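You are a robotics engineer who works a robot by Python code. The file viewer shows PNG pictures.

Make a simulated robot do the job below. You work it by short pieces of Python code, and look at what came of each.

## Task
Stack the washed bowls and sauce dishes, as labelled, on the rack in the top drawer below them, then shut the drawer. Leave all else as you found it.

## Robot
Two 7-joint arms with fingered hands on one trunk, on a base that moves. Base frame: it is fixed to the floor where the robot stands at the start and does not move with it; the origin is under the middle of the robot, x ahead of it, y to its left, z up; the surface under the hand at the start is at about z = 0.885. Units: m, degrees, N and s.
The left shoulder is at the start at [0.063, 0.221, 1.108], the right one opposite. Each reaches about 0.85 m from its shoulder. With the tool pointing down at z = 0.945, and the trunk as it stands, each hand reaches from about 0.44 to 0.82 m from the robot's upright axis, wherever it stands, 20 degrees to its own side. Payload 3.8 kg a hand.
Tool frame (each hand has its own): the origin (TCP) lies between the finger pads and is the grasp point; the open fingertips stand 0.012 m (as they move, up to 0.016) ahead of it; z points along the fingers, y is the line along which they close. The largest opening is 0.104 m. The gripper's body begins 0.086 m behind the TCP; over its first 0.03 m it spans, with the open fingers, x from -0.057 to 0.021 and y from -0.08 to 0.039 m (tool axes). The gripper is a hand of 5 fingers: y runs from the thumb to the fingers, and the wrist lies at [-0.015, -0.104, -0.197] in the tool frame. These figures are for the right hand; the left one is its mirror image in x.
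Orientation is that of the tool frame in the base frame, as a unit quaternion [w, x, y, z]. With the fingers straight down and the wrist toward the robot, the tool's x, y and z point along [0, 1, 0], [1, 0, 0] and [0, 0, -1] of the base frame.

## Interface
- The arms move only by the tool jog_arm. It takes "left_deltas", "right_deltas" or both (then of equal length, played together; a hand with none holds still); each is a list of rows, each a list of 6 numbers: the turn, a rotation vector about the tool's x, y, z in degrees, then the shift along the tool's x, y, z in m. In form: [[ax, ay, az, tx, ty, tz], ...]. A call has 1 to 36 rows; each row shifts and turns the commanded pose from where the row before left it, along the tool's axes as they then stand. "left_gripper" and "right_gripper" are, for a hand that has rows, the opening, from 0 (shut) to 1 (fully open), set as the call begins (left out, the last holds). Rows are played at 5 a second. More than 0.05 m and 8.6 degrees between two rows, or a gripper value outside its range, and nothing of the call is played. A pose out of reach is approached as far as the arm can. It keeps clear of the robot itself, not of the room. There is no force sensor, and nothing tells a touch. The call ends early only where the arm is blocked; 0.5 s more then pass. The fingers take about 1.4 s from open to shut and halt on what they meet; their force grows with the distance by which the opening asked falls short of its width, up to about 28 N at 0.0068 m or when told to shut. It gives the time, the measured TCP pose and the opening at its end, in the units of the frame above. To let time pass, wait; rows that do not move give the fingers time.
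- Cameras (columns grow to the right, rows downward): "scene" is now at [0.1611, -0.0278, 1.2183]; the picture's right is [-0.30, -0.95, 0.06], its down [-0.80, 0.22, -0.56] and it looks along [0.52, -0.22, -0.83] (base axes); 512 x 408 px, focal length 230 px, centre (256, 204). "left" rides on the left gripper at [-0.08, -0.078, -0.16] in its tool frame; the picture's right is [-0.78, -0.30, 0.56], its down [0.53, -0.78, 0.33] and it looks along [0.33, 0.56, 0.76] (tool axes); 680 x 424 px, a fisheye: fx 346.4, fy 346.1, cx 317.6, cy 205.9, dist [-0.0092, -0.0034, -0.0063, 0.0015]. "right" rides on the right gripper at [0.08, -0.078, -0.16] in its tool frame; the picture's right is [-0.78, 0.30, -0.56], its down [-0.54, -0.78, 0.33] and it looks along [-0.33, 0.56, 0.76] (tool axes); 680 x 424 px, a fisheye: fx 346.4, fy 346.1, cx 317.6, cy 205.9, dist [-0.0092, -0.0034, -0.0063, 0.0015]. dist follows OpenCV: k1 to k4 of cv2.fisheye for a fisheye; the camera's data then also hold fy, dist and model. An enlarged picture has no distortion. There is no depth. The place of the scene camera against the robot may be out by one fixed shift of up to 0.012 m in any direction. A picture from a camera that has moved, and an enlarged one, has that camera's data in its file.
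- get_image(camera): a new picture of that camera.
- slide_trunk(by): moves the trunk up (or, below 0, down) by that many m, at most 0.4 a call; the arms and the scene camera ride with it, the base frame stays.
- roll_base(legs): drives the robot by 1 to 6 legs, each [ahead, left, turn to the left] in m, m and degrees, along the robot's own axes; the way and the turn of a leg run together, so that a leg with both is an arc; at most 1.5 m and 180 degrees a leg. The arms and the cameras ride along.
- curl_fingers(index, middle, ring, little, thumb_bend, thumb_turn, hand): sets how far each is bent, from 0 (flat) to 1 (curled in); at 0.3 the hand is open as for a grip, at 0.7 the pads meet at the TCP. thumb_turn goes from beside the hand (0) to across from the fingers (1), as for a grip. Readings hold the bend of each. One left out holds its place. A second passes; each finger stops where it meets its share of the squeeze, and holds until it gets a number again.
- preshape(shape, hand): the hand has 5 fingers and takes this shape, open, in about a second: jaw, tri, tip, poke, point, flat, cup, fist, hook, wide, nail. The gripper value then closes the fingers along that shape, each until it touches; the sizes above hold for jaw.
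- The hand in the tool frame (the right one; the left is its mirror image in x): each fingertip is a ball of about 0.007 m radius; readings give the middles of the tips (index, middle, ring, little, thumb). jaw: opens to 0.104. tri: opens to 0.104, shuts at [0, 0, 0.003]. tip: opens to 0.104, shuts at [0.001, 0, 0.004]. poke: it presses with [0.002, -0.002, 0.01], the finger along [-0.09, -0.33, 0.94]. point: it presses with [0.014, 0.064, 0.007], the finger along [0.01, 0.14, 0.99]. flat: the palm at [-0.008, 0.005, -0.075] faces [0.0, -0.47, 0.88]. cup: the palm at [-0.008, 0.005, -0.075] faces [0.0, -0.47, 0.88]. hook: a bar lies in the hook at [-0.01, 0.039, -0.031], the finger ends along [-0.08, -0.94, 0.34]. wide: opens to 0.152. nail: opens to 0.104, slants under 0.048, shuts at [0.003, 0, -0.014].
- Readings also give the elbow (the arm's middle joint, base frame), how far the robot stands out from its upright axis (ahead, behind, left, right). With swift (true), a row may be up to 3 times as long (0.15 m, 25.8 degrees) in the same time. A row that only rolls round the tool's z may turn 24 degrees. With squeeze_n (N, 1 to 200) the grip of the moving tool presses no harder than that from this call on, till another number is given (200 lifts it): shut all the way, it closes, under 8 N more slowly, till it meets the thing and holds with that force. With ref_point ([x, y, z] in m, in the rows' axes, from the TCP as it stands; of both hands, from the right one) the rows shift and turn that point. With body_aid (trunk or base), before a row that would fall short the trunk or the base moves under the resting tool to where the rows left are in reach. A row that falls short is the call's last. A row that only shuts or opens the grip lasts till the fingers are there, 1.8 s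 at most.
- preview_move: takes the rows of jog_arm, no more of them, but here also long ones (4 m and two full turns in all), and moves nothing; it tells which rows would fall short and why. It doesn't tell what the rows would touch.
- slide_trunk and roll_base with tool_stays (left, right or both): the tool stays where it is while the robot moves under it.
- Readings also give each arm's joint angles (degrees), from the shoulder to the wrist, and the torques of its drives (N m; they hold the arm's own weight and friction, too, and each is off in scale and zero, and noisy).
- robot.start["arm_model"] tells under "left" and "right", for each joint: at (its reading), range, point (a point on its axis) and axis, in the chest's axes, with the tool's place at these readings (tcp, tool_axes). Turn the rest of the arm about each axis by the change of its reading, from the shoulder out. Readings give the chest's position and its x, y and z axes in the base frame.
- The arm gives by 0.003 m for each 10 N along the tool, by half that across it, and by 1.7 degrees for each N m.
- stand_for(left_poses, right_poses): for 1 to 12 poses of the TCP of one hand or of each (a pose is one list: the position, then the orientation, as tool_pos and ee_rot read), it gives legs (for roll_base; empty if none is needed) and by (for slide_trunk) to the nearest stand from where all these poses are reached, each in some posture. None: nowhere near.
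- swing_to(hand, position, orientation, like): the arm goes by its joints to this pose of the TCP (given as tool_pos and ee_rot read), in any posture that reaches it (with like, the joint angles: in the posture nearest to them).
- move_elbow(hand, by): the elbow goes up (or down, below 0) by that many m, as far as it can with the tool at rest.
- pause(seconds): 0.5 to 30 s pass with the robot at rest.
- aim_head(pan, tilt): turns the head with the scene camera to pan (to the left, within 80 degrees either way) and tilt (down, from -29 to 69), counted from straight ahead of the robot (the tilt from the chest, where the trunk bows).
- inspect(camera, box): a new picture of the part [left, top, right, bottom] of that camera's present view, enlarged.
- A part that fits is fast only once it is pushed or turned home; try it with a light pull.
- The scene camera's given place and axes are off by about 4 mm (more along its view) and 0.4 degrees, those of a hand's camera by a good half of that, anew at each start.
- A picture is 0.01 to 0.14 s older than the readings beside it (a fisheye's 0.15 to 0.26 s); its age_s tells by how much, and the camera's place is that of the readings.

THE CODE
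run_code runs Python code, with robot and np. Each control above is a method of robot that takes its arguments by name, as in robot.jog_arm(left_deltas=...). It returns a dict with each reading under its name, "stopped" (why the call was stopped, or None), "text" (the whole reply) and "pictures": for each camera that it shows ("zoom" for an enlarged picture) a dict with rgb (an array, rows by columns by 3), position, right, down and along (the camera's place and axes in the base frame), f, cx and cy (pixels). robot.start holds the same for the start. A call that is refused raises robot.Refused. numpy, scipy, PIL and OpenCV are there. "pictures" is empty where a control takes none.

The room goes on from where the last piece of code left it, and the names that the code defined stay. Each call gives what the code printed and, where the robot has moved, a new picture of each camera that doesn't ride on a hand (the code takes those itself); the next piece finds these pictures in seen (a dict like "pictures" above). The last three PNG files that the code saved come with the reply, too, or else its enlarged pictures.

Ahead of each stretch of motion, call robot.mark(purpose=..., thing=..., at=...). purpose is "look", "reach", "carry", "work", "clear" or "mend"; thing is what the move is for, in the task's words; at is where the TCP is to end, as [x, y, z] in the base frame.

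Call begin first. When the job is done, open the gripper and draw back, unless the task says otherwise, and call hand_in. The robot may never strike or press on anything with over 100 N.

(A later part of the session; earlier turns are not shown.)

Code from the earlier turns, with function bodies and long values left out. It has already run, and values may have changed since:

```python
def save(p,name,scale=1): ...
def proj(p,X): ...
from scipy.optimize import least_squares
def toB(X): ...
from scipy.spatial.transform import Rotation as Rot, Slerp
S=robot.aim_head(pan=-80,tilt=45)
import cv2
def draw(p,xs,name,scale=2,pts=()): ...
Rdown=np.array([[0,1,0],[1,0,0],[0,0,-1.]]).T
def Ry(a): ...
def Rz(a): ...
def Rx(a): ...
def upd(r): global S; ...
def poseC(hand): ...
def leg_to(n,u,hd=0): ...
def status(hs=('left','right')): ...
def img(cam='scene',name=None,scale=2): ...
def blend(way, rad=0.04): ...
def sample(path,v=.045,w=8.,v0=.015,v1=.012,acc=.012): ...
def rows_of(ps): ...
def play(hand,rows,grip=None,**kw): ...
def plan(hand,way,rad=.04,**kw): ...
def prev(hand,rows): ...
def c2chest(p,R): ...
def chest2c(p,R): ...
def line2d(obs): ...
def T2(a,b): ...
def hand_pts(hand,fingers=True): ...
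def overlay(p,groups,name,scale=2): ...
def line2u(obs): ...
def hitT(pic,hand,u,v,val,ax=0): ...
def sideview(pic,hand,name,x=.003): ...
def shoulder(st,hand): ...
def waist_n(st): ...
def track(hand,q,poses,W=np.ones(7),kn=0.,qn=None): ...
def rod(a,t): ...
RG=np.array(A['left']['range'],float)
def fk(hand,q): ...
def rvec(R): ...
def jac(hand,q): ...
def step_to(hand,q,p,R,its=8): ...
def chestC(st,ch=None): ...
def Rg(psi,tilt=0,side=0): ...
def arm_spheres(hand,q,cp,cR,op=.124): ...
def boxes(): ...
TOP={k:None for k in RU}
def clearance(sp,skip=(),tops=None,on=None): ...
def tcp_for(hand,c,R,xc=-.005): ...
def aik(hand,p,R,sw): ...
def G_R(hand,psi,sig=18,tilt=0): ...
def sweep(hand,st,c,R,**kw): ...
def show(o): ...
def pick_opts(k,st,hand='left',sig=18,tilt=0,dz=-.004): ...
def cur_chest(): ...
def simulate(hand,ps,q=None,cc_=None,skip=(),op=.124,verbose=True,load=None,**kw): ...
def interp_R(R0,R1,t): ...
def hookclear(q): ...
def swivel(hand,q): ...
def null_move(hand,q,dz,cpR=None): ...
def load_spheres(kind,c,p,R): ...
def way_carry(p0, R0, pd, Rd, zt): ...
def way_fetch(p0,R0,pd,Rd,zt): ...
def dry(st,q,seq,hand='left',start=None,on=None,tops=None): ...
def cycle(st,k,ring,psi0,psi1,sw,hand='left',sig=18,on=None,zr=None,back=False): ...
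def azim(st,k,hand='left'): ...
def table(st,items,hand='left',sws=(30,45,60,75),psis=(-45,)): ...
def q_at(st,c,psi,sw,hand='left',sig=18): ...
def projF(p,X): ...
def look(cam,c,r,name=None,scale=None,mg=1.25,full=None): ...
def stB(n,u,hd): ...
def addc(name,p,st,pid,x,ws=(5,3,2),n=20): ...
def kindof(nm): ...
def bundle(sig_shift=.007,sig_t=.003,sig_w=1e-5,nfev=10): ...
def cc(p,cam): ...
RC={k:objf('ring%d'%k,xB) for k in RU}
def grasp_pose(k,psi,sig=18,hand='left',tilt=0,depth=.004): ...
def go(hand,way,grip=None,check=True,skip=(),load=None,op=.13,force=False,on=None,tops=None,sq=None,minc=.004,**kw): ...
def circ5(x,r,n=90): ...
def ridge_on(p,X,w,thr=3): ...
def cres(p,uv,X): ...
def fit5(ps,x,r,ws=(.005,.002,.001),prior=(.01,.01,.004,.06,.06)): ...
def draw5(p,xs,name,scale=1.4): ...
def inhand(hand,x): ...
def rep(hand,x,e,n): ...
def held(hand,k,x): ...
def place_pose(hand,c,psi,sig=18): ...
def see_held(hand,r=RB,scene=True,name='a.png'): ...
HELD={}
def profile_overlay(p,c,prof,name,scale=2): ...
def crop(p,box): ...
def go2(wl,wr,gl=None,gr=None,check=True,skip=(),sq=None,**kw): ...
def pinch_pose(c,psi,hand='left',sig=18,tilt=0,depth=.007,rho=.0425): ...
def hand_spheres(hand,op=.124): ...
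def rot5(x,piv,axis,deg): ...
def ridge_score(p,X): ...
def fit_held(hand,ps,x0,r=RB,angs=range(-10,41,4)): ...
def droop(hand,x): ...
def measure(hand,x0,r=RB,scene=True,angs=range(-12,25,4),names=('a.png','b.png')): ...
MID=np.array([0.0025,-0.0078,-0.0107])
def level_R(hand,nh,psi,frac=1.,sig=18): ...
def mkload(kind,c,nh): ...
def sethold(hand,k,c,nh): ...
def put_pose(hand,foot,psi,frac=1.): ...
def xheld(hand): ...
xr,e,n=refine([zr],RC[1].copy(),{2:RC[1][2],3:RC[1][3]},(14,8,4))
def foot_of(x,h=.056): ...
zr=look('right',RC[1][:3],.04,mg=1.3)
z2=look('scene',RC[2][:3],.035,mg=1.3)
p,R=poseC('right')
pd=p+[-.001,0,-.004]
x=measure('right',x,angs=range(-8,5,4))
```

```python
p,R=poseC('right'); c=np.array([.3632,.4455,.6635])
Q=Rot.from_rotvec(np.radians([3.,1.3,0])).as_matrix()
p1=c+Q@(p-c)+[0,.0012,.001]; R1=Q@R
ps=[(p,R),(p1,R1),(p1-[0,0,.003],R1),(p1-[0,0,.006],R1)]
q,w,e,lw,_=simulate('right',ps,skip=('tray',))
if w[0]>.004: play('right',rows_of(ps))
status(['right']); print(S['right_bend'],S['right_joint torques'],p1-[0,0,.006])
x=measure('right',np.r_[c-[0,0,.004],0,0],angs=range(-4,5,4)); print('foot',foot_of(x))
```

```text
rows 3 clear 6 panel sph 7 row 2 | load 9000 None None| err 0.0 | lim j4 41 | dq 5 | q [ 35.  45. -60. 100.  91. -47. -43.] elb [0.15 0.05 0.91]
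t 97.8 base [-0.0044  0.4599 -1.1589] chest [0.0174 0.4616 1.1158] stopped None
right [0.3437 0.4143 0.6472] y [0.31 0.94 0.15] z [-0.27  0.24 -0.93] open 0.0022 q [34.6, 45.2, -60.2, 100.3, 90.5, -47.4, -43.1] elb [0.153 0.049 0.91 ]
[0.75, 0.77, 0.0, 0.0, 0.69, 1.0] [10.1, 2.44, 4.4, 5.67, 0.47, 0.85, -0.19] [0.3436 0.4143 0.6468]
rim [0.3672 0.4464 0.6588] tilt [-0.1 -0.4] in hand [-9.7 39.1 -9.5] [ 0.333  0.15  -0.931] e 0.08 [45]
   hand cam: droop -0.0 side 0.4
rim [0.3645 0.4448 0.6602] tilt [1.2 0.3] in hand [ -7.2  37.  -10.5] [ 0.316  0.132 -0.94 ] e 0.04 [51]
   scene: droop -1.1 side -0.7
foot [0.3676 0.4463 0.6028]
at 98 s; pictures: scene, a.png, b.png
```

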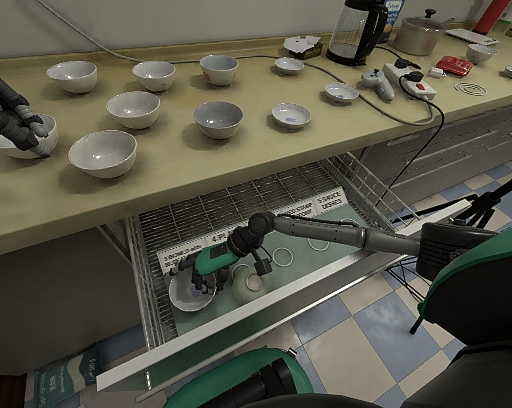

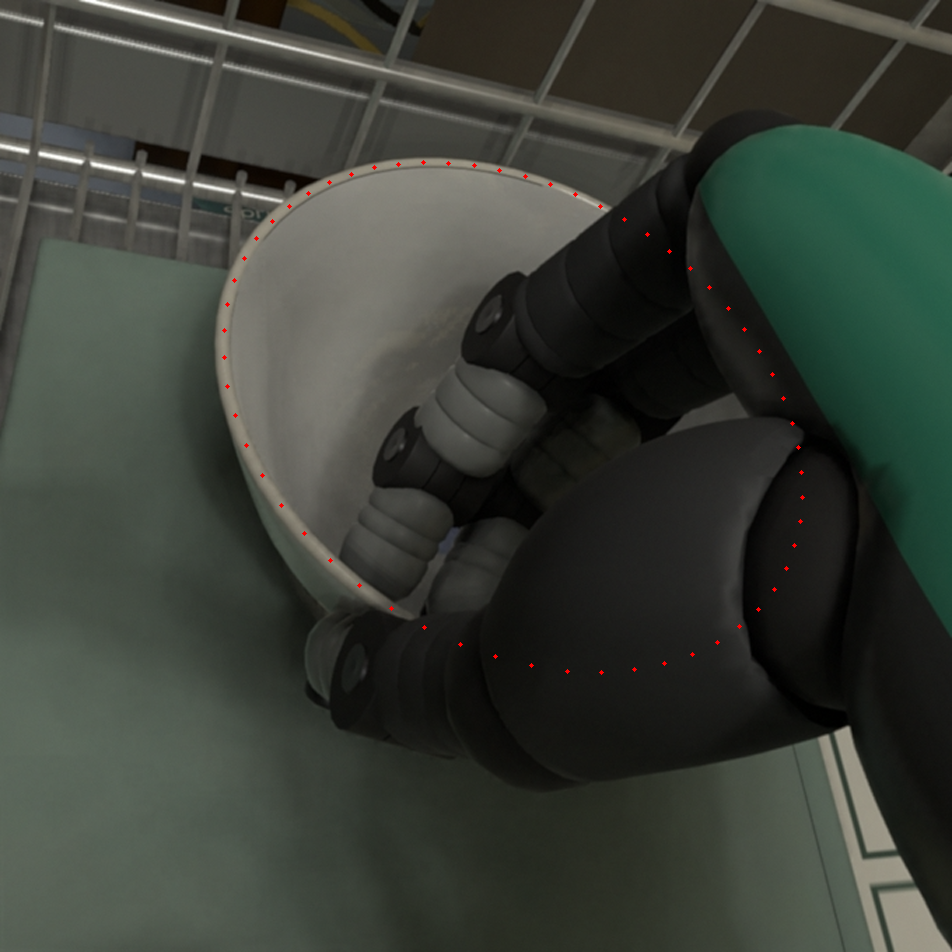

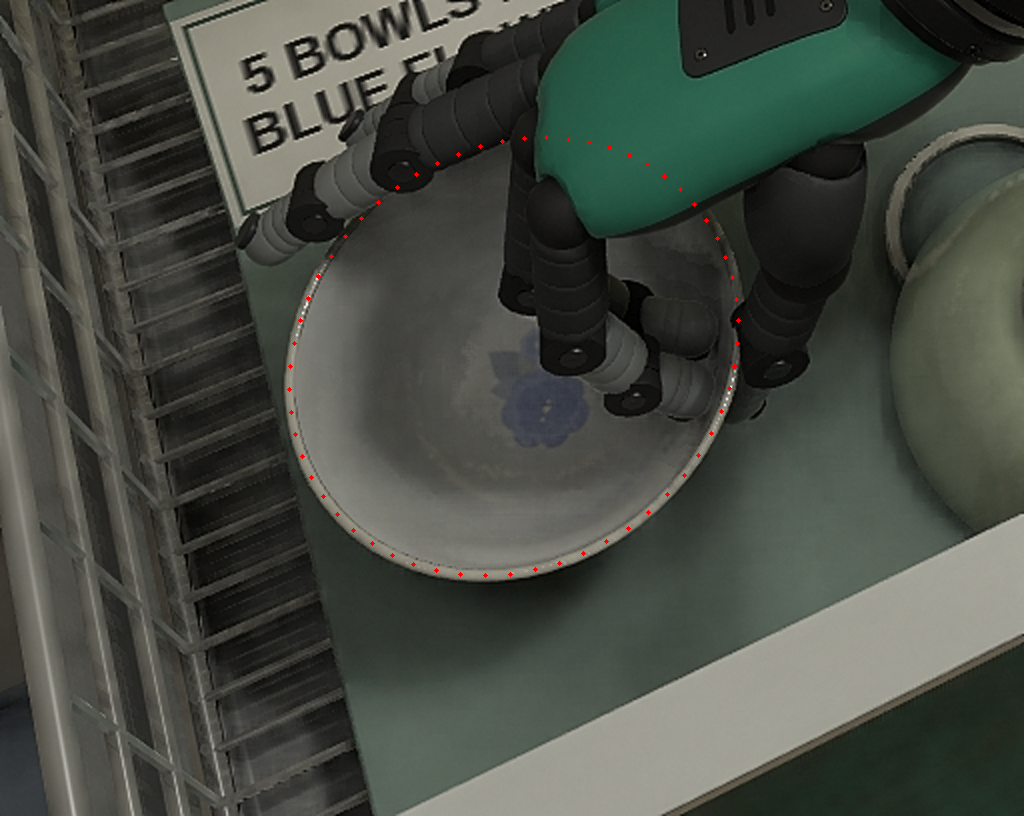

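```python
p,R=poseC('right')
play('right',rows_of([(p,R),(p-[0,0,.002],R)]))
status(['right']); print(S['right_bend'],S['right_joint torques'])
x=measure('right',x-[0,0,.001,0,0],angs=range(-4,5,4),names=None); print('foot',foot_of(x))
```

```text
t 98.3 base [-0.0045  0.4597 -1.1589] chest [0.017  0.4614 1.1159] stopped None
right [0.3436 0.4148 0.6468] y [0.31 0.94 0.15] z [-0.27  0.24 -0.93] open 0.0019 q [34.5, 45.1, -60.2, 100.2, 90.4, -47.3, -43.1] elb [0.153 0.049 0.91 ]
[0.76, 0.77, 0.0, 0.0, 0.69, 1.0] [8.6, 3.16, 3.45, 5.09, -0.01, 0.79, -0.27]
rim [0.3667 0.446  0.6595] tilt [ 0.5 -0.2] in hand [ -9.3  38.4 -10.6] [ 0.326  0.143 -0.934] e 0.09 [45]
   hand cam: droop -0.6 side 0.1
rim [0.3644 0.445  0.6601] tilt [1.6 0.4] in hand [ -7.2  36.8 -10.8] [ 0.312  0.129 -0.941] e 0.03 [51]
   scene: droop -1.4 side -0.8
foot [0.367  0.4465 0.6035]
at 98 s; pictures: scene, 306_zoom.png, 308_zoom.png
```

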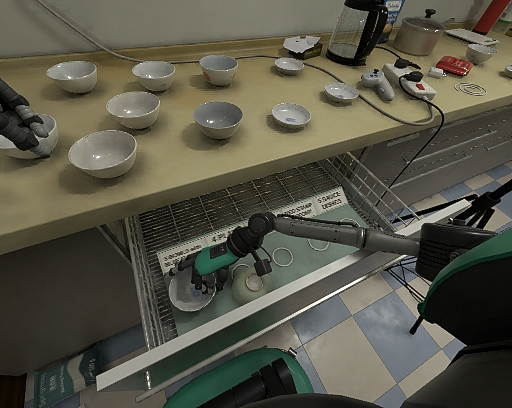

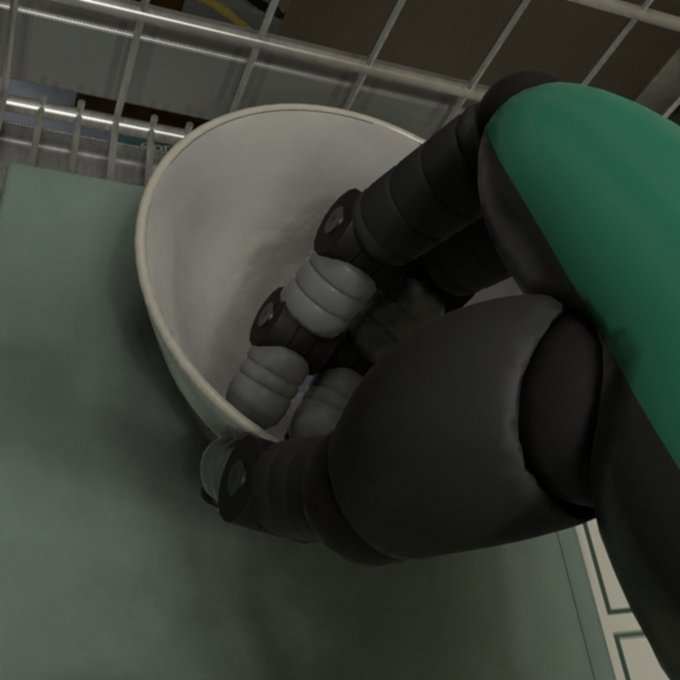

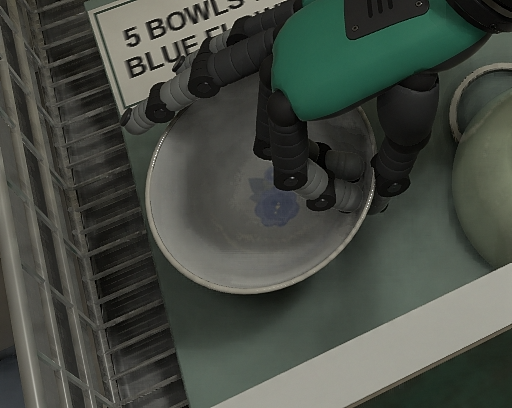

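```python
robot.mark(purpose='clear',thing='bowl with blue flower',at=list(map(float,toB(poseC('right')[0]+[0,0,.1]))))
upd(robot.curl_fingers(hand='right',index=.72,middle=.73,thumb_bend=.6)); print(S['time'],S['right_bend'],S['right_fingertips'])
status(['right'])
x=measure('right',x,angs=range(-4,5,4)); print('foot',foot_of(x))
```

```text
99.4 [0.72, 0.73, 0.0, 0.0, 0.48, 1.0] [[0.0047, 0.0031, 0.0019], [-0.0103, 0.0014, -0.0024], [-0.0321, 0.0976, -0.0234], [-0.0534, 0.0754, -0.0358], [0.0002, -0.0226, 0.003]]
t 99.4 base [-0.0044  0.4599 -1.1589] chest [0.018  0.4613 1.1161] stopped None
right [0.3446 0.4159 0.6422] y [0.31 0.94 0.15] z [-0.27  0.24 -0.93] open 0.0108 q [34.4, 44.8, -60.4, 99.8, 90.2, -47.1, -43.3] elb [0.155 0.049 0.908]
rim [0.3673 0.4447 0.6594] tilt [0.2 0.4] in hand [ -8.1  36.5 -15.3] [ 0.316  0.148 -0.937] e 0.07 [47]
   hand cam: droop -0.1 side -0.4
rim [0.3634 0.4446 0.6644] tilt [-0.1  0.2] in hand [ -3.  36. -19.] [ 0.32   0.153 -0.935] e 0.01 [52]
   scene: droop 0.2 side -0.2
foot [0.3669 0.4449 0.6034]
at 99 s; pictures: scene, a.png, b.png
```

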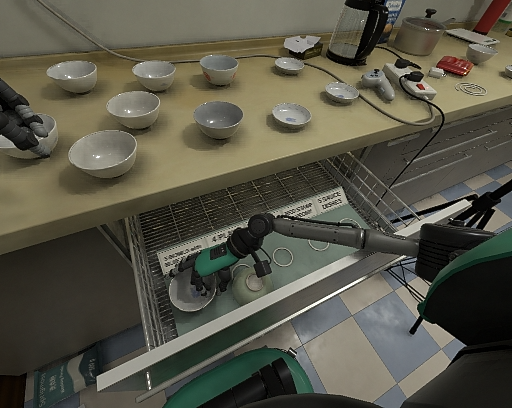

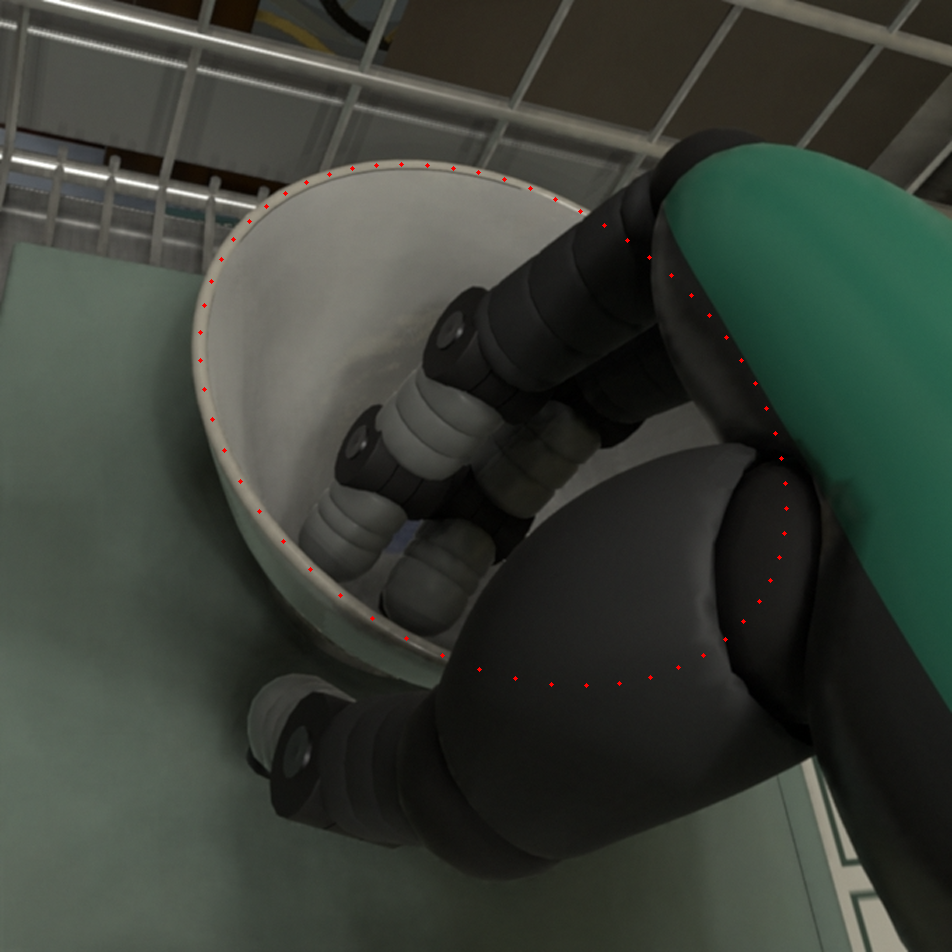

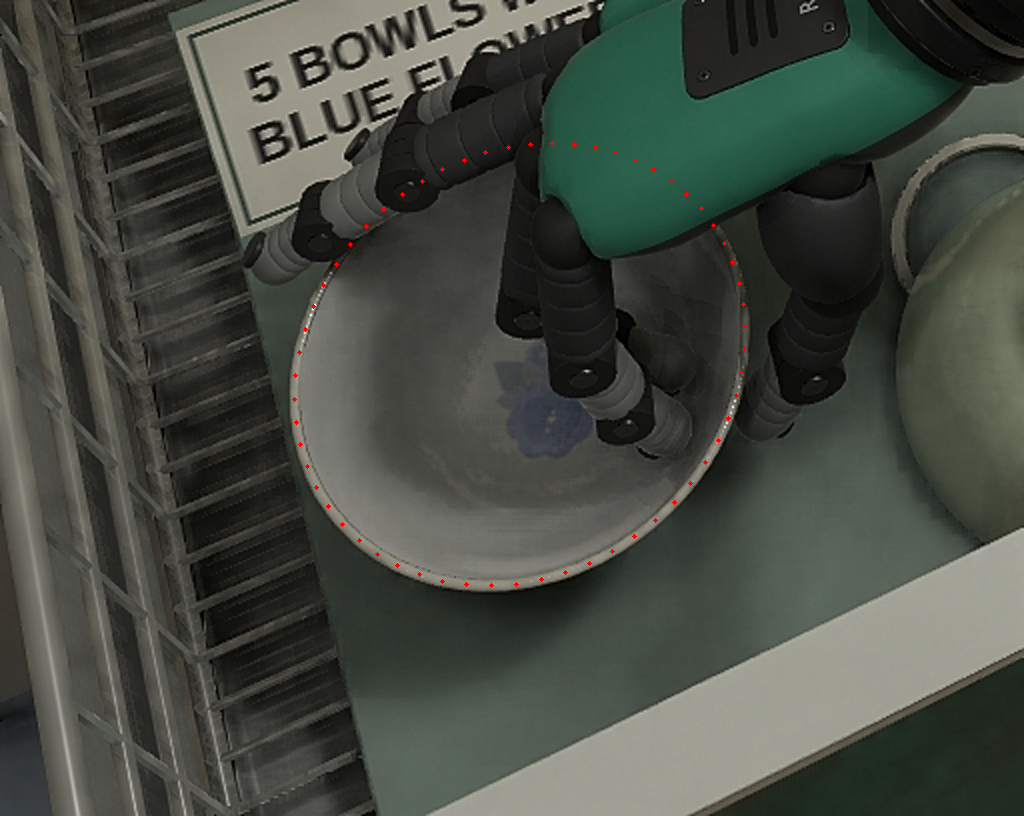

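```python
TRAY=.6035; TOP[1]=.6595; STK={1:np.array([.3655,.4447,.6595])}; HELD.pop('right',None)
p0,R0=poseC('right')
FG=np.array([.314,.305,.662])
for psi in (100,110,120,130):
    Rg=G_R('right',psi,0,0)
    way=[(p0+[0,0,.07],R0,.04),(FG+[0,0,.06],Rg,0),(FG+[0,0,.005],Rg)]
    ps=sample(blend([(p0,R0)]+way))
    print(psi,end=''); q,*_=simulate('right',ps[3:],q=simulate('right',ps[:4],verbose=False)[0],skip=('Ginv','tray'))
print(RG)
```

```text
100  rows 7 clear -8 panel sph 17 row 6 | load 9000 None None| err 0.1 | lim j4 22 | dq 7 | q [ 35.  63. -60. 115.  88. -54. -68.] elb [ 0.12 -0.01  0.97]
110  rows 8 clear 7 panel sph 17 row 7 | load 9000 None None| err 0.1 | lim j4 25 | dq 7 | q [ 37.  60. -60. 112.  90. -62. -77.] elb [ 0.14 -0.    0.97]
120  rows 9 clear 26 panel sph 17 row 8 | load 9000 None None| err 0.1 | lim j4 28 | dq 7 | q [ 40.  57. -61. 109.  91. -69. -84.] elb [0.15 0.01 0.96]
130  rows 10 clear 11 fwire sph 35 row 9 | load 9000 None None| err 0.1 | lim j4 30 | dq 7 | q [ 42.  54. -63. 107.  91. -76. -92.] elb [0.16 0.02 0.95]
[[ -66.  170.]
 [ -23.  147.]
 [-147.  147.]
 [   2.  144.]
 [-164.  164.]
 [-115.  115.]
 [-172.  172.]]
at 99 s; pictures: none, as the robot has not moved
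```

```python
import itertools,time
Rg=G_R('right',120,0,0)
way=[(p0+[0,0,.07],R0,.04),(FG+[0,0,.06],Rg,0),(FG+[0,0,.005],Rg)]
qg=simulate('right',sample(blend([(p0,R0)]+way)),skip=('Ginv','tray','s1'))[0]
def hand_poses(c,al,th,rr,rl):
    # c: rim centre; bowl axis azimuth al, th degrees up from straight down
    Rr=Rz(al)@Ry(-th)@Rz(rr)@Rdown; a=Rr[:,2]; pr=np.array(c)-a*(.056+.005)
    B=Rz(al+180)@Ry(-(180-th))@Rz(rl); Rl=B@Rx(-18)@Rdown
    pl=np.array(c)-B@np.array([.0425,0,.010])-Rl@MID
    return (pr,Rr),(pl,Rl)
res=[]; t0=time.time(); pl0=poseC('left'); cc0=cur_chest()
for n_,u_,z_ in [(.42,.42,1.0),(.45,.42,1.06),(.5,.42,1.12),(.45,.35,1.06)]:
  for al in (50,70,90):
    for th in (90,115):
      for rr in (-30,0,30):
        (pr,Rr),(pl,Rl)=hand_poses([n_,u_,z_],al,th,rr,0)
        ps=sample(blend([(FG+[0,0,.005],Rg),(np.array([.345,.29,.92]),Rg,.08),(pr,Rr)]))
        q,w,e,lw,Q=simulate('right',ps,q=qg,skip=('Ginv','tray','s1'),verbose=False)
        mg=np.minimum(Q-RG[:,0],RG[:,1]-Q).min()
        if e<.002: print((n_,u_,z_),al,th,rr,'rows',len(ps),'cl %.0f %s mg %.0f'%(w[0]*1000,w[1],mg),q.round())
print(time.time()-t0)
```

```text
rows 12 clear 8 panel sph 7 row 0 | load 9000 None None| err 0.1 | lim j4 28 | dq 7 | q [ 40.  57. -61. 109.  91. -69. -84.] elb [0.15 0.01 0.96]
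(0.42, 0.42, 1.0) 50 90 -30 rows 25 cl 28 panel mg 0 [ -26.   18.   -7.  140.  163.  -23. -112.]
(0.42, 0.42, 1.0) 50 90 0 rows 23 cl 28 panel mg 0 [ -17.   28.   -5.  133.  164.  -38. -129.]
(0.42, 0.42, 1.0) 50 90 30 rows 21 cl 28 panel mg 0 [  -9.   42.   -5.  129.  164.  -46. -147.]
(0.42, 0.42, 1.0) 50 115 -30 rows 26 cl -37 panel mg 0 [ -18.   -3.   -9.  116.  164.  -56. -113.]
(0.42, 0.42, 1.0) 50 115 0 rows 25 cl -33 panel mg 0 [  -8.    6.   -9.  110.  164.  -69. -136.]
(0.42, 0.42, 1.0) 50 115 30 rows 24 cl -23 bar mg 0 [  -1.   21.  -12.  108.  164.  -74. -161.]
(0.42, 0.42, 1.0) 70 90 -30 rows 23 cl 28 panel mg 0 [-11.  33.  -4. 129. 164. -33. -88.]
(0.42, 0.42, 1.0) 70 90 0 rows 22 cl 20 panel mg 0 [  -0.   36.   -7.  119.  164.  -53. -109.]
(0.42, 0.42, 1.0) 70 90 30 rows 21 cl 28 panel mg 0 [  13.   43.  -14.  111.  164.  -66. -131.]
(0.42, 0.42, 1.0) 70 115 -30 rows 25 cl -37 panel mg 0 [ -7.   7.  -7. 110. 164. -58. -92.]
(0.42, 0.42, 1.0) 70 115 0 rows 24 cl -36 bar mg 0 [   3.   10.   -8.  100.  164.  -76. -115.]
(0.42, 0.42, 1.0) 70 115 30 rows 23 cl -31 panel mg 0 [  13.   20.  -14.   94.  164.  -87. -141.]
(0.42, 0.42, 1.0) 90 90 -30 rows 22 cl 23 panel mg 0 [  9.  40. -12. 112. 164. -50. -72.]
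(0.42, 0.42, 1.0) 90 90 0 rows 21 cl 9 panel mg 0 [ 20.  36. -17. 100. 164. -71. -95.]
(0.42, 0.42, 1.0) 90 90 30 rows 20 cl -12 counter mg 0 [  34.   37.  -26.   90.  164.  -87. -119.]
(0.42, 0.42, 1.0) 90 115 -30 rows 25 cl -36 bar mg 0 [  6.  14. -10.  99. 164. -66. -74.]
(0.42, 0.42, 1.0) 90 115 0 rows 24 cl -37 bar mg 0 [ 17.  11. -11.  86. 164. -86. -97.]
(0.42, 0.42, 1.0) 90 115 30 rows 23 cl -36 counter mg 0 [  28.   15.  -16.   77.  164. -102. -124.]
(0.45, 0.42, 1.06) 50 90 -30 rows 25 cl 28 panel mg 0 [ -13.   22.   -7.  144.  160.   -8. -103.]
(0.45, 0.42, 1.06) 50 90 0 rows 23 cl 28 panel mg 0 [  -6.   32.   -4.  136.  163.  -26. -121.]
(0.45, 0.42, 1.06) 50 90 30 rows 21 cl 28 panel mg 0 [   3.   45.   -5.  130.  164.  -39. -137.]
(0.45, 0.42, 1.06) 50 115 -30 rows 26 cl -8 panel mg 0 [ -11.   -2.  -11.  122.  164.  -44. -112.]
(0.45, 0.42, 1.06) 50 115 0 rows 25 cl -17 panel mg 0 [  -2.    7.   -9.  115.  164.  -58. -132.]
(0.45, 0.42, 1.06) 50 115 30 rows 24 cl -9 panel mg 0 [   6.   21.  -11.  112.  164.  -65. -154.]
(0.45, 0.42, 1.06) 70 90 -30 rows 23 cl 28 panel mg 0 [ -0.  38.  -4. 131. 164. -23. -80.]
(0.45, 0.42, 1.06) 70 90 0 rows 22 cl 28 panel mg 0 [  10.   38.   -8.  120.  164.  -45. -101.]
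(0.45, 0.42, 1.06) 70 90 30 rows 21 cl 28 panel mg 0 [  23.   43.  -14.  111.  164.  -62. -123.]
(0.45, 0.42, 1.06) 70 115 -30 rows 25 cl -22 panel mg 0 [ -0.   8.  -8. 115. 164. -48. -89.]
(0.45, 0.42, 1.06) 70 115 0 rows 24 cl -33 panel mg 0 [  10.   10.   -8.  104.  164.  -67. -111.]
(0.45, 0.42, 1.06) 70 115 30 rows 24 cl -25 panel mg 0 [  19.   19.  -12.   97.  164.  -80. -135.]
(0.45, 0.42, 1.06) 90 90 -30 rows 22 cl 28 panel mg 0 [ 19.  42. -13. 112. 164. -44. -64.]
(0.45, 0.42, 1.06) 90 90 0 rows 21 cl 18 panel mg 0 [ 29.  35. -17.  99. 164. -66. -88.]
(0.45, 0.42, 1.06) 90 90 30 rows 20 cl 25 panel mg 0 [  42.   34.  -24.   88.  164.  -84. -112.]
(0.45, 0.42, 1.06) 90 115 -30 rows 25 cl -28 panel mg 0 [ 12.  15. -10. 102. 164. -57. -70.]
(0.45, 0.42, 1.06) 90 115 0 rows 24 cl -29 bar mg 0 [ 22.  10. -10.  89. 164. -78. -93.]
(0.45, 0.42, 1.06) 90 115 30 rows 23 cl -48 counter mg 0 [  34.   13.  -13.   78.  164.  -96. -118.]
(0.5, 0.42, 1.12) 50 90 -30 rows 25 cl 28 panel mg 0 [  8.  30. -11. 141. 158.   7. -89.]
(0.5, 0.42, 1.12) 50 90 0 rows 23 cl 28 panel mg 0 [  12.   36.   -8.  132.  162.  -16. -110.]
(0.5, 0.42, 1.12) 50 90 30 rows 21 cl 28 panel mg 0 [  22.   46.  -12.  124.  164.  -33. -128.]
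(0.5, 0.42, 1.12) 50 115 -30 rows 27 cl 12 panel mg 0 [   2.   -1.  -11.  122.  164.  -31. -109.]
(0.5, 0.42, 1.12) 50 115 0 rows 25 cl -7 panel mg 0 [  10.    7.   -9.  114.  164.  -48. -128.]
(0.5, 0.42, 1.12) 50 115 30 rows 24 cl -6 bar mg 0 [  19.   20.  -12.  109.  164.  -57. -148.]
(0.5, 0.42, 1.12) 70 90 -30 rows 24 cl 28 panel mg 0 [ 19.  42. -11. 126. 164. -16. -71.]
(0.5, 0.42, 1.12) 70 90 0 rows 22 cl 28 panel mg 0 [ 27.  39. -13. 113. 164. -40. -94.]
(0.5, 0.42, 1.12) 70 90 30 rows 21 cl 28 panel mg 3 [  38.   39.  -17.  103.  161.  -60. -113.]
(0.5, 0.42, 1.12) 70 115 -30 rows 26 cl -5 panel mg 0 [ 12.  10.  -9. 113. 164. -37. -85.]
(0.5, 0.42, 1.12) 70 115 0 rows 24 cl -20 bar mg 0 [  21.   10.   -8.  101.  164.  -59. -107.]
(0.5, 0.42, 1.12) 70 115 30 rows 24 cl -15 panel mg 0 [  32.   17.  -12.   92.  164.  -75. -130.]
(0.5, 0.42, 1.12) 90 90 -30 rows 22 cl 28 panel mg 0 [ 36.  42. -20. 105. 164. -40. -57.]
(0.5, 0.42, 1.12) 90 90 0 rows 21 cl 28 panel mg 0 [ 44.  33. -21.  91. 164. -63. -82.]
(0.5, 0.42, 1.12) 90 90 30 rows 21 cl 28 panel mg 2 [  56.   29.  -24.   77.  162.  -85. -105.]
(0.5, 0.42, 1.12) 90 115 -30 rows 25 cl -18 panel mg 0 [ 25.  15. -11.  99. 164. -50. -65.]
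(0.5, 0.42, 1.12) 90 115 0 rows 24 cl -18 panel mg 0 [ 34.  10. -10.  84. 164. -73. -89.]
(0.5, 0.42, 1.12) 90 115 30 rows 24 cl -27 Grey mg 0 [  46.   11.  -13.   70.  164.  -93. -114.]
(0.45, 0.35, 1.06) 50 90 -30 rows 25 cl 28 panel mg 0 [-19.  27.   9. 143. 164. -16. -92.]
(0.45, 0.35, 1.06) 50 90 0 rows 23 cl 28 panel mg 0 [ -12.   32.   10.  133.  164.  -36. -111.]
(0.45, 0.35, 1.06) 50 115 -30 rows 26 cl -7 panel mg 0 [ -12.    1.    1.  123.  164.  -46. -100.]
(0.45, 0.35, 1.06) 50 115 0 rows 25 cl -15 panel mg 0 [  -3.    7.    3.  115.  164.  -62. -121.]
(0.45, 0.35, 1.06) 50 115 30 rows 24 cl -8 panel mg 0 [   4.   20.    1.  110.  164.  -72. -145.]
(0.45, 0.35, 1.06) 70 90 -30 rows 23 cl 28 panel mg 0 [ -6.  39.   9. 127. 164. -34. -72.]
(0.45, 0.35, 1.06) 70 90 0 rows 22 cl 28 panel mg 0 [  6.  38.   4. 115. 164. -55. -94.]
(0.45, 0.35, 1.06) 70 90 30 rows 21 cl 28 panel mg 0 [  18.   43.   -3.  106.  164.  -72. -117.]
(0.45, 0.35, 1.06) 70 115 -30 rows 25 cl -19 panel mg 0 [ -1.  11.   3. 114. 164. -52. -79.]
(0.45, 0.35, 1.06) 70 115 0 rows 24 cl -31 panel mg 0 [   9.   12.    3.  102.  164.  -72. -102.]
(0.45, 0.35, 1.06) 70 115 30 rows 24 cl -25 panel mg 0 [  18.   19.   -1.   94.  164.  -87. -126.]
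(0.45, 0.35, 1.06) 90 90 -30 rows 22 cl 28 panel mg 0 [ 15.  43.  -3. 108. 164. -54. -59.]
(0.45, 0.35, 1.06) 90 90 0 rows 21 cl 23 panel mg 0 [ 27.  37.  -7.  95. 164. -75. -82.]
(0.45, 0.35, 1.06) 90 90 30 rows 20 cl 27 dA mg 0 [  40.   36.  -15.   83.  164.  -93. -106.]
(0.45, 0.35, 1.06) 90 115 -30 rows 25 cl -25 panel mg 0 [ 11.  17.  -0. 100. 164. -62. -61.]
(0.45, 0.35, 1.06) 90 115 0 rows 24 cl -27 bar mg 0 [ 22.  12.  -0.  87. 164. -83. -84.]
(0.45, 0.35, 1.06) 90 115 30 rows 23 cl -47 counter mg 0 [  33.   14.   -3.   76.  164. -101. -109.]
11.897999048233032
at 99 s; pictures: none, as the robot has not moved
```

```python
p0,R0=poseC('right')
robot.mark(purpose='mend',thing='overturned green-sided bowl',at=list(map(float,toB(FG+[0,0,.005]))))
ok=go('right',[(p0+[0,.001,.07],R0,.04),(FG+[0,0,.062],Rg)],skip=('tray','s1'),minc=.002)
upd(robot.preshape(shape='tri',hand='right'))
status(['right']); print(S['right_bend'],S['right_fingertips'])
a=look('right',FG,.03,'a.png',mg=2.0); b=look('scene',FG,.03,'b.png',mg=2.5); img('right','r.png',1.4);
```

```text
rows 11 clear 8 panel sph 7 row 0 | load 9000 None None| err 0.1 | lim j4 27 | dq 7 | q [ 43.  61. -58. 117.  95. -73. -79.] elb [ 0.15 -0.01  0.98]
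t 102.9 base [-0.0044  0.4599 -1.1589] chest [0.0181 0.4618 1.1147] stopped None
right [0.3155 0.3024 0.7243] y [-0.5   0.87  0.  ] z [-0.01  0.   -1.  ] open 0.103 q [42.8, 61.2, -57.8, 116.5, 95.3, -73.2, -79.3] elb [ 0.149 -0.006  0.978]
[0.31, 0.31, 0.92, 0.91, 0.33, 0.97] [[0.0082, 0.0561, 0.0037], [-0.0087, 0.0576, 0.0033], [-0.0254, -0.0072, -0.0493], [-0.0373, -0.008, -0.0544], [-0.0001, -0.0594, 0.0021]]
at 103 s; pictures: scene, a.png, b.png, r.png
```

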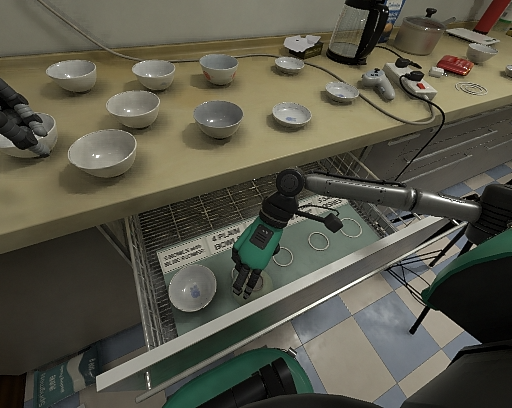

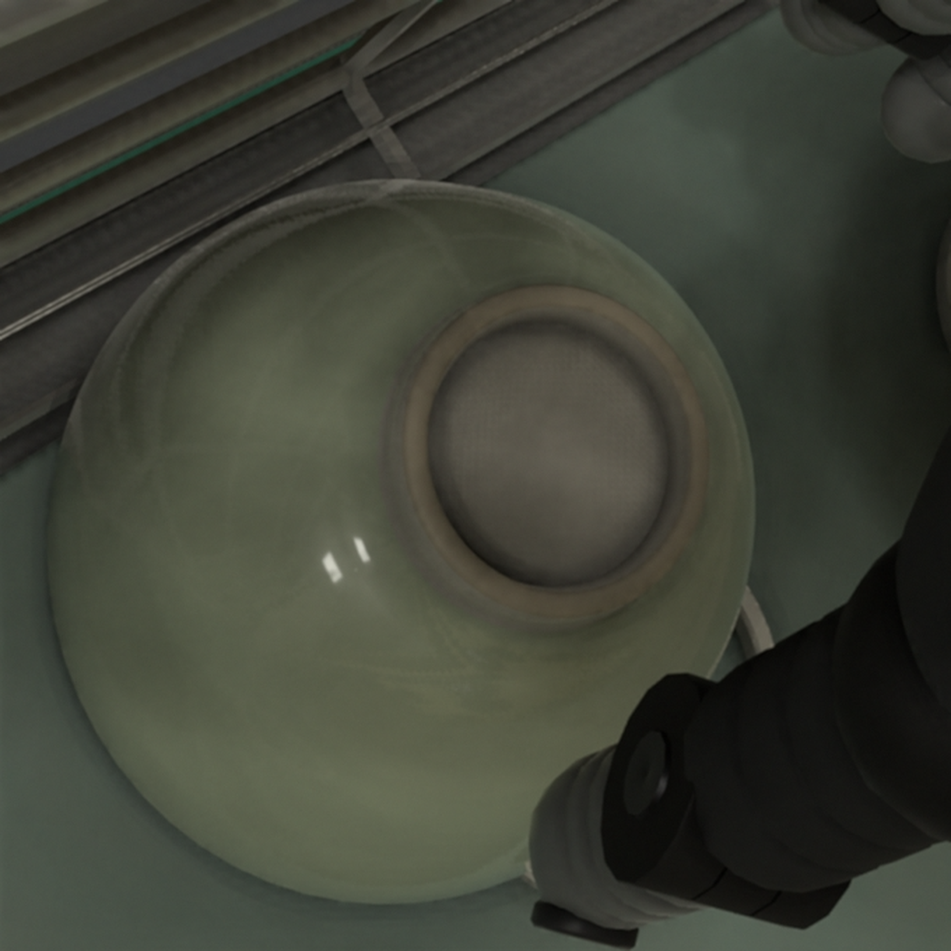

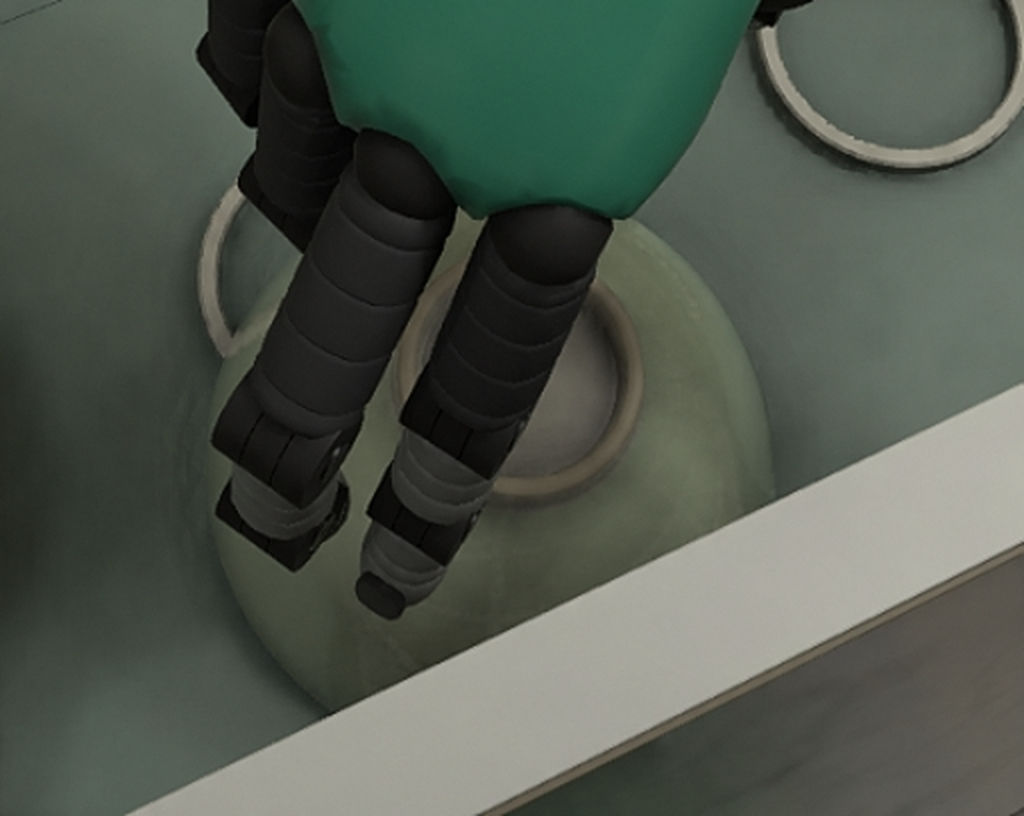

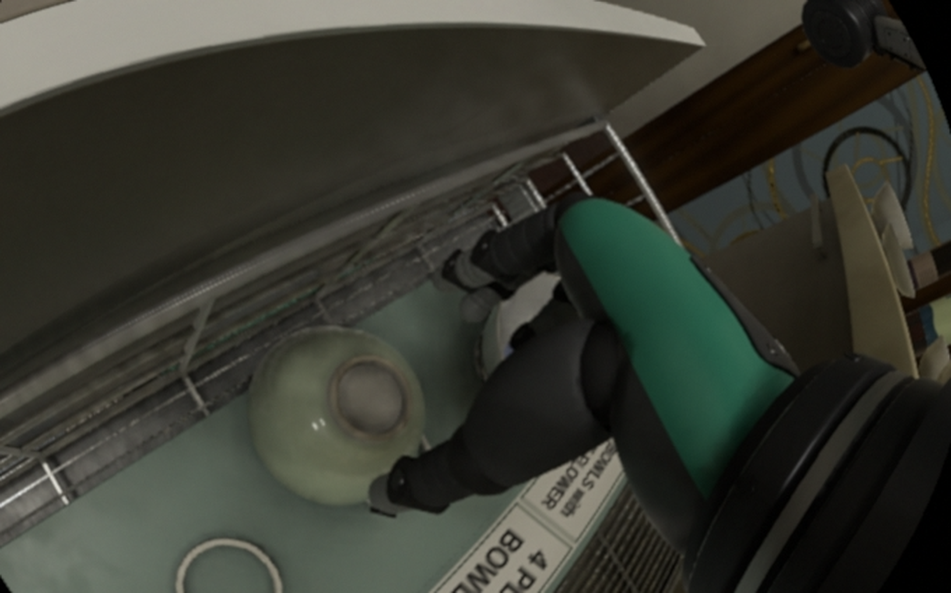

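```python
def brown(p):
    q=dict(p); im=np.asarray(p['rgb']).astype(float); g=np.clip(60+(im[...,0]-im[...,1])*8,0,255); g=cv2.GaussianBlur(g,(0,0),1.5); q['rgb']=np.dstack([g]*3).astype('uint8'); return q
A,B=brown(a),brown(b)
def band_pts(p,X,w):
    uv=proj(p,X); c=uv.mean(0); g=np.asarray(p['rgb'])[...,0].astype(float); out=[]
    from scipy.ndimage import map_coordinates
    for q in uv:
        d=(q-c)/np.linalg.norm(q-c); t=np.arange(-w,w+.1,.5); v=map_coordinates(g,[q[1]+d[1]*t,q[0]+d[0]*t],order=1)
        m=v.max()
        if m<100 or v[0]>m-20 or v[-1]>m-20: continue
        wt=np.clip(v-(m-25),0,None); out.append(q+d*(wt@t)/wt.sum())
    return np.array(out)
xf=np.r_[FG,0,0]; rf=.020
for it in range(3):
    obs=[(p,band_pts(p,circ5(xf,rf,72),w)) for p,w in ((A,22),(B,12))]
    s=least_squares(lambda y:np.concatenate([cres(p,uv,circ5(y[:5],y[5],180)) for p,uv in obs]),np.r_[xf,rf],loss='soft_l1',x_scale=[.001]*3+[.02]*2+[.001]); xf=s.x[:5]; rf=s.x[5]
    print(xf[:3],np.degrees(xf[3:]),rf,np.median(abs(s.fun)),[len(o[1]) for o in obs])
for p,uv in obs:
    s=least_squares(lambda y:cres(p,uv,circ5(y[:5],rf,180)),xf,loss='soft_l1',x_scale=[.001]*3+[.02]*2); print(s.x[:3],np.degrees(s.x[3:]),np.median(abs(s.fun)))
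draw5(a,[(xf,rf)],'a.png'); draw5(b,[(xf,rf)],'b.png',2); save(A,'c.png',1)
```

```text
[0.3151 0.3042 0.6633] [ -4.1538 -15.7924] 0.020446766734664272 1.1461893826839349 [31, 35]
[0.3174 0.3033 0.6636] [ 0.6704 -7.1522] 0.02030319868231326 1.0361680471477475 [56, 34]
[0.3178 0.3028 0.6642] [ 1.352 -3.505] 0.020392902176207088 0.40424524925819627 [72, 21]
[0.3178 0.3028 0.6642] [ 1.419  -3.4454] 0.3241210669654305
[0.3078 0.3092 0.6836] [  3.7154 -19.017 ] 0.27195650921967984
at 103 s; pictures: a.png, b.png, c.png
```

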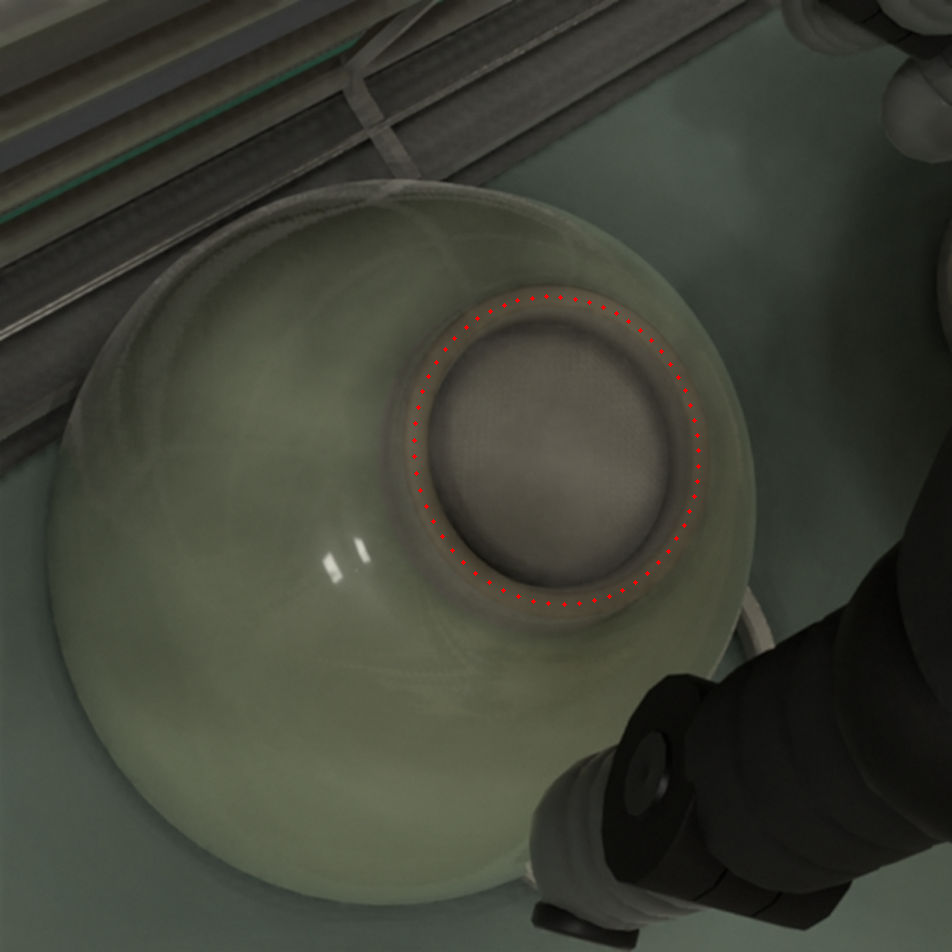

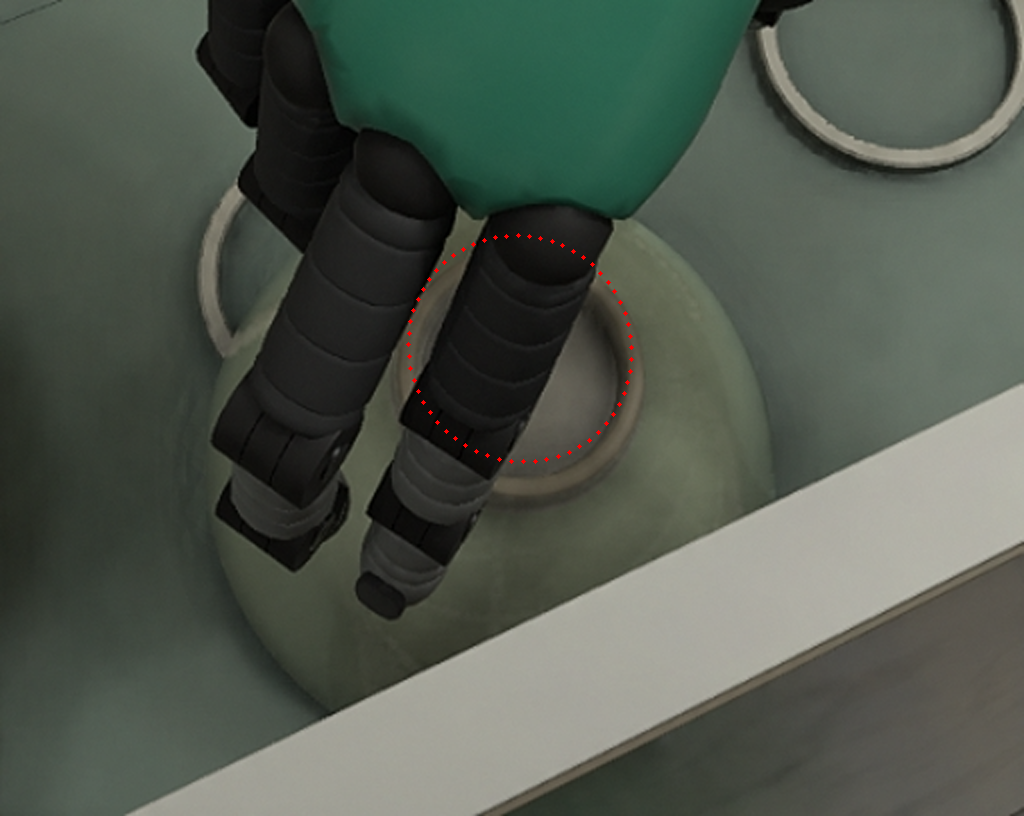

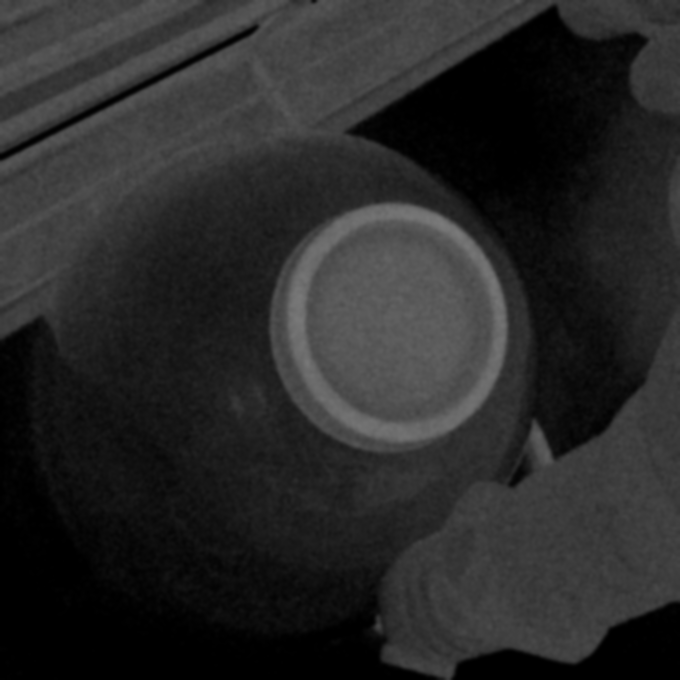

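```python
FG=np.array([.3168,.3038,.6628]); Qg=Rot.from_rotvec(np.radians([1.3,-3.4,0])).as_matrix(); Rg=Qg@G_R('right',120,0,0)
robot.mark(purpose='mend',thing='overturned green-sided bowl',at=list(map(float,toB(FG))))
ok=go('right',[(FG-Rg[:,2]*.008,Rg)],grip=.54,skip=('tray','s1','Ginv'),v=.015,v1=.008)
status(['right']); print(S['right_bend'],S['right_fingertips'])
a=look('right',FG,.03,'a.png',mg=2.0)
def fit_foot(a,xf,rf=.0204,w=22,n=3):
    A=brown(a)
    for it in range(n):
        uv=band_pts(A,circ5(xf,rf,72),w)
        s=least_squares(lambda y:cres(A,uv,circ5(y,rf,180)),xf,loss='soft_l1',x_scale=[.001]*3+[.02]*2); xf=s.x
    return xf,np.median(abs(s.fun)),len(uv)
xf,e,n=fit_foot(a,xf,w=28); print(xf[:3],np.degrees(xf[3:]),e,n,inhand('right',xf)); draw5(a,[(xf,.0204)],'a.png')
```

```text
rows 5 clear 18 panel sph 17 row 4 | load 9000 None None| err 0.1 | lim j4 28 | dq 2 | q [ 38.  59. -60. 112.  91. -66. -86.] elb [ 0.14 -0.    0.96]
t 104.4 base [-0.0044  0.4599 -1.1589] chest [0.0182 0.4617 1.1144] stopped None
right [0.3151 0.3044 0.6721] y [-0.5   0.87 -0.01] z [ 0.06  0.02 -1.  ] open 0.0516 q [39.5, 60.0, -61.7, 112.3, 90.9, -65.3, -85.6] elb [ 0.14  -0.003  0.964]
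[0.5, 0.5, 0.95, 0.96, 0.49, 1.0] [[0.0079, 0.0328, 0.0038], [-0.0089, 0.0325, 0.0035], [-0.026, -0.0065, -0.0559], [-0.0363, -0.0073, -0.0615], [0.0004, -0.0328, 0.0031]]
[0.3163 0.3029 0.6631] [-0.1303 -4.4796] 0.40403801406640705 55 (array([ 0.0003, -0.0019,  0.0091]), array([ 0.0053,  0.0321, -0.9995]))
at 104 s; pictures: scene, a.png
```

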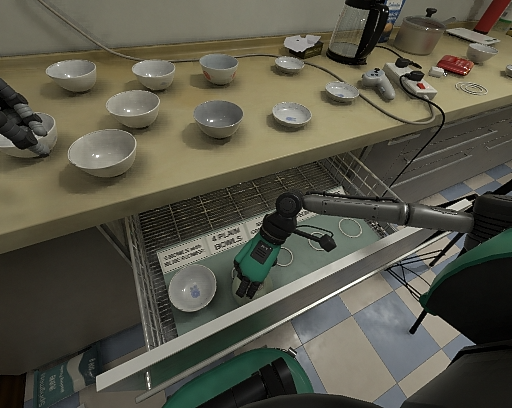

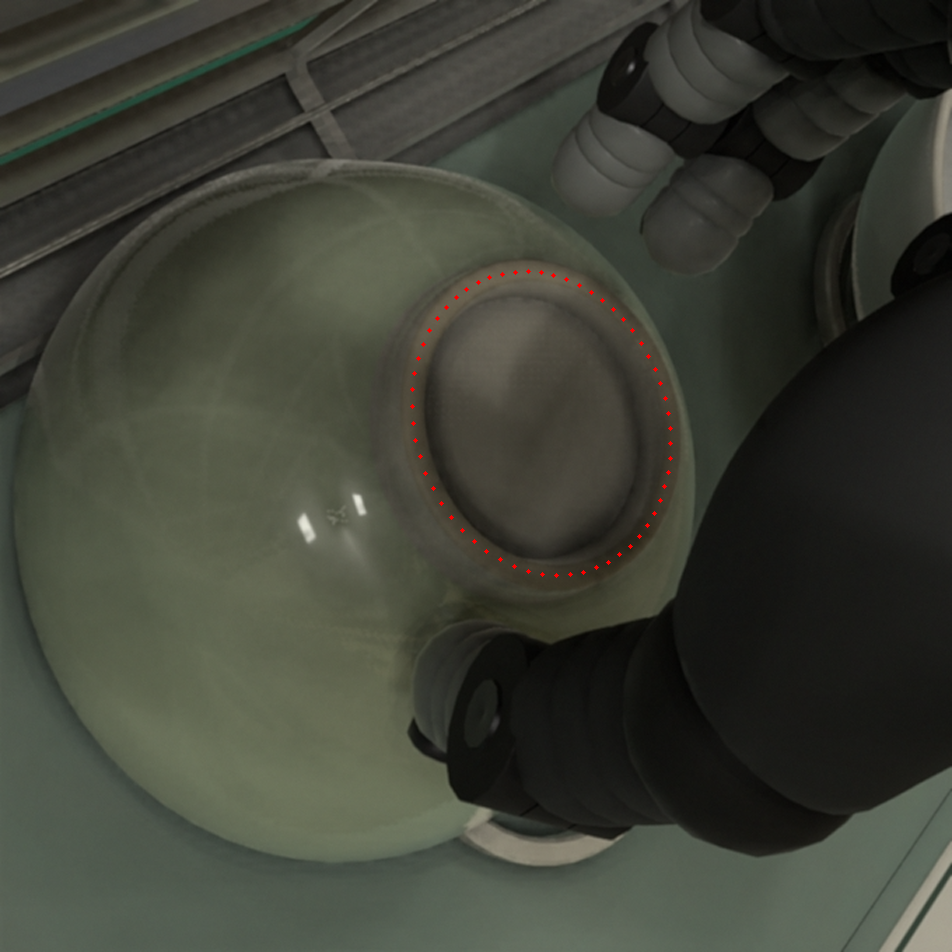

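```python
p,R=poseC('right'); pd=p+R@np.array([0,-.0012,.0102])
play('right',rows_of([(p,R),((p+pd*2)/3,R),(pd,R)]))
play('right',[[0,0,0,0,0,0]],grip=0.)
status(['right']); print(S['right_bend'],S['right_fingertips'])
a=look('right',FG,.03,mg=2.0); xf,e,n=fit_foot(a,xf); print(xf[:3],np.degrees(xf[3:]),e,n,inhand('right',xf)); draw5(a,[(xf,.0204)],'a.png')
```

```text
t 106.1 base [-0.0044  0.4599 -1.1589] chest [0.0181 0.4619 1.1145] stopped None
right [0.3149 0.304  0.6619] y [-0.5   0.87 -0.01] z [ 0.06  0.02 -1.  ] open 0.0483 q [38.9, 59.2, -62.1, 111.0, 90.4, -64.6, -86.5] elb [0.143 0.003 0.964]
[0.52, 0.49, 0.95, 0.96, 0.53, 1.0] [[0.0082, 0.0298, 0.0043], [-0.0085, 0.0337, 0.0032], [-0.0235, -0.0076, -0.0565], [-0.0363, -0.0073, -0.0615], [-0.0007, -0.0308, 0.003]]
[0.3171 0.3038 0.6616] [ 1.3345 -4.4161] 0.2647415068166653 42 (array([-0.0018, -0.0012,  0.0005]), array([ 0.0176,  0.0053, -0.9998]))
at 106 s; pictures: scene, a.png
```

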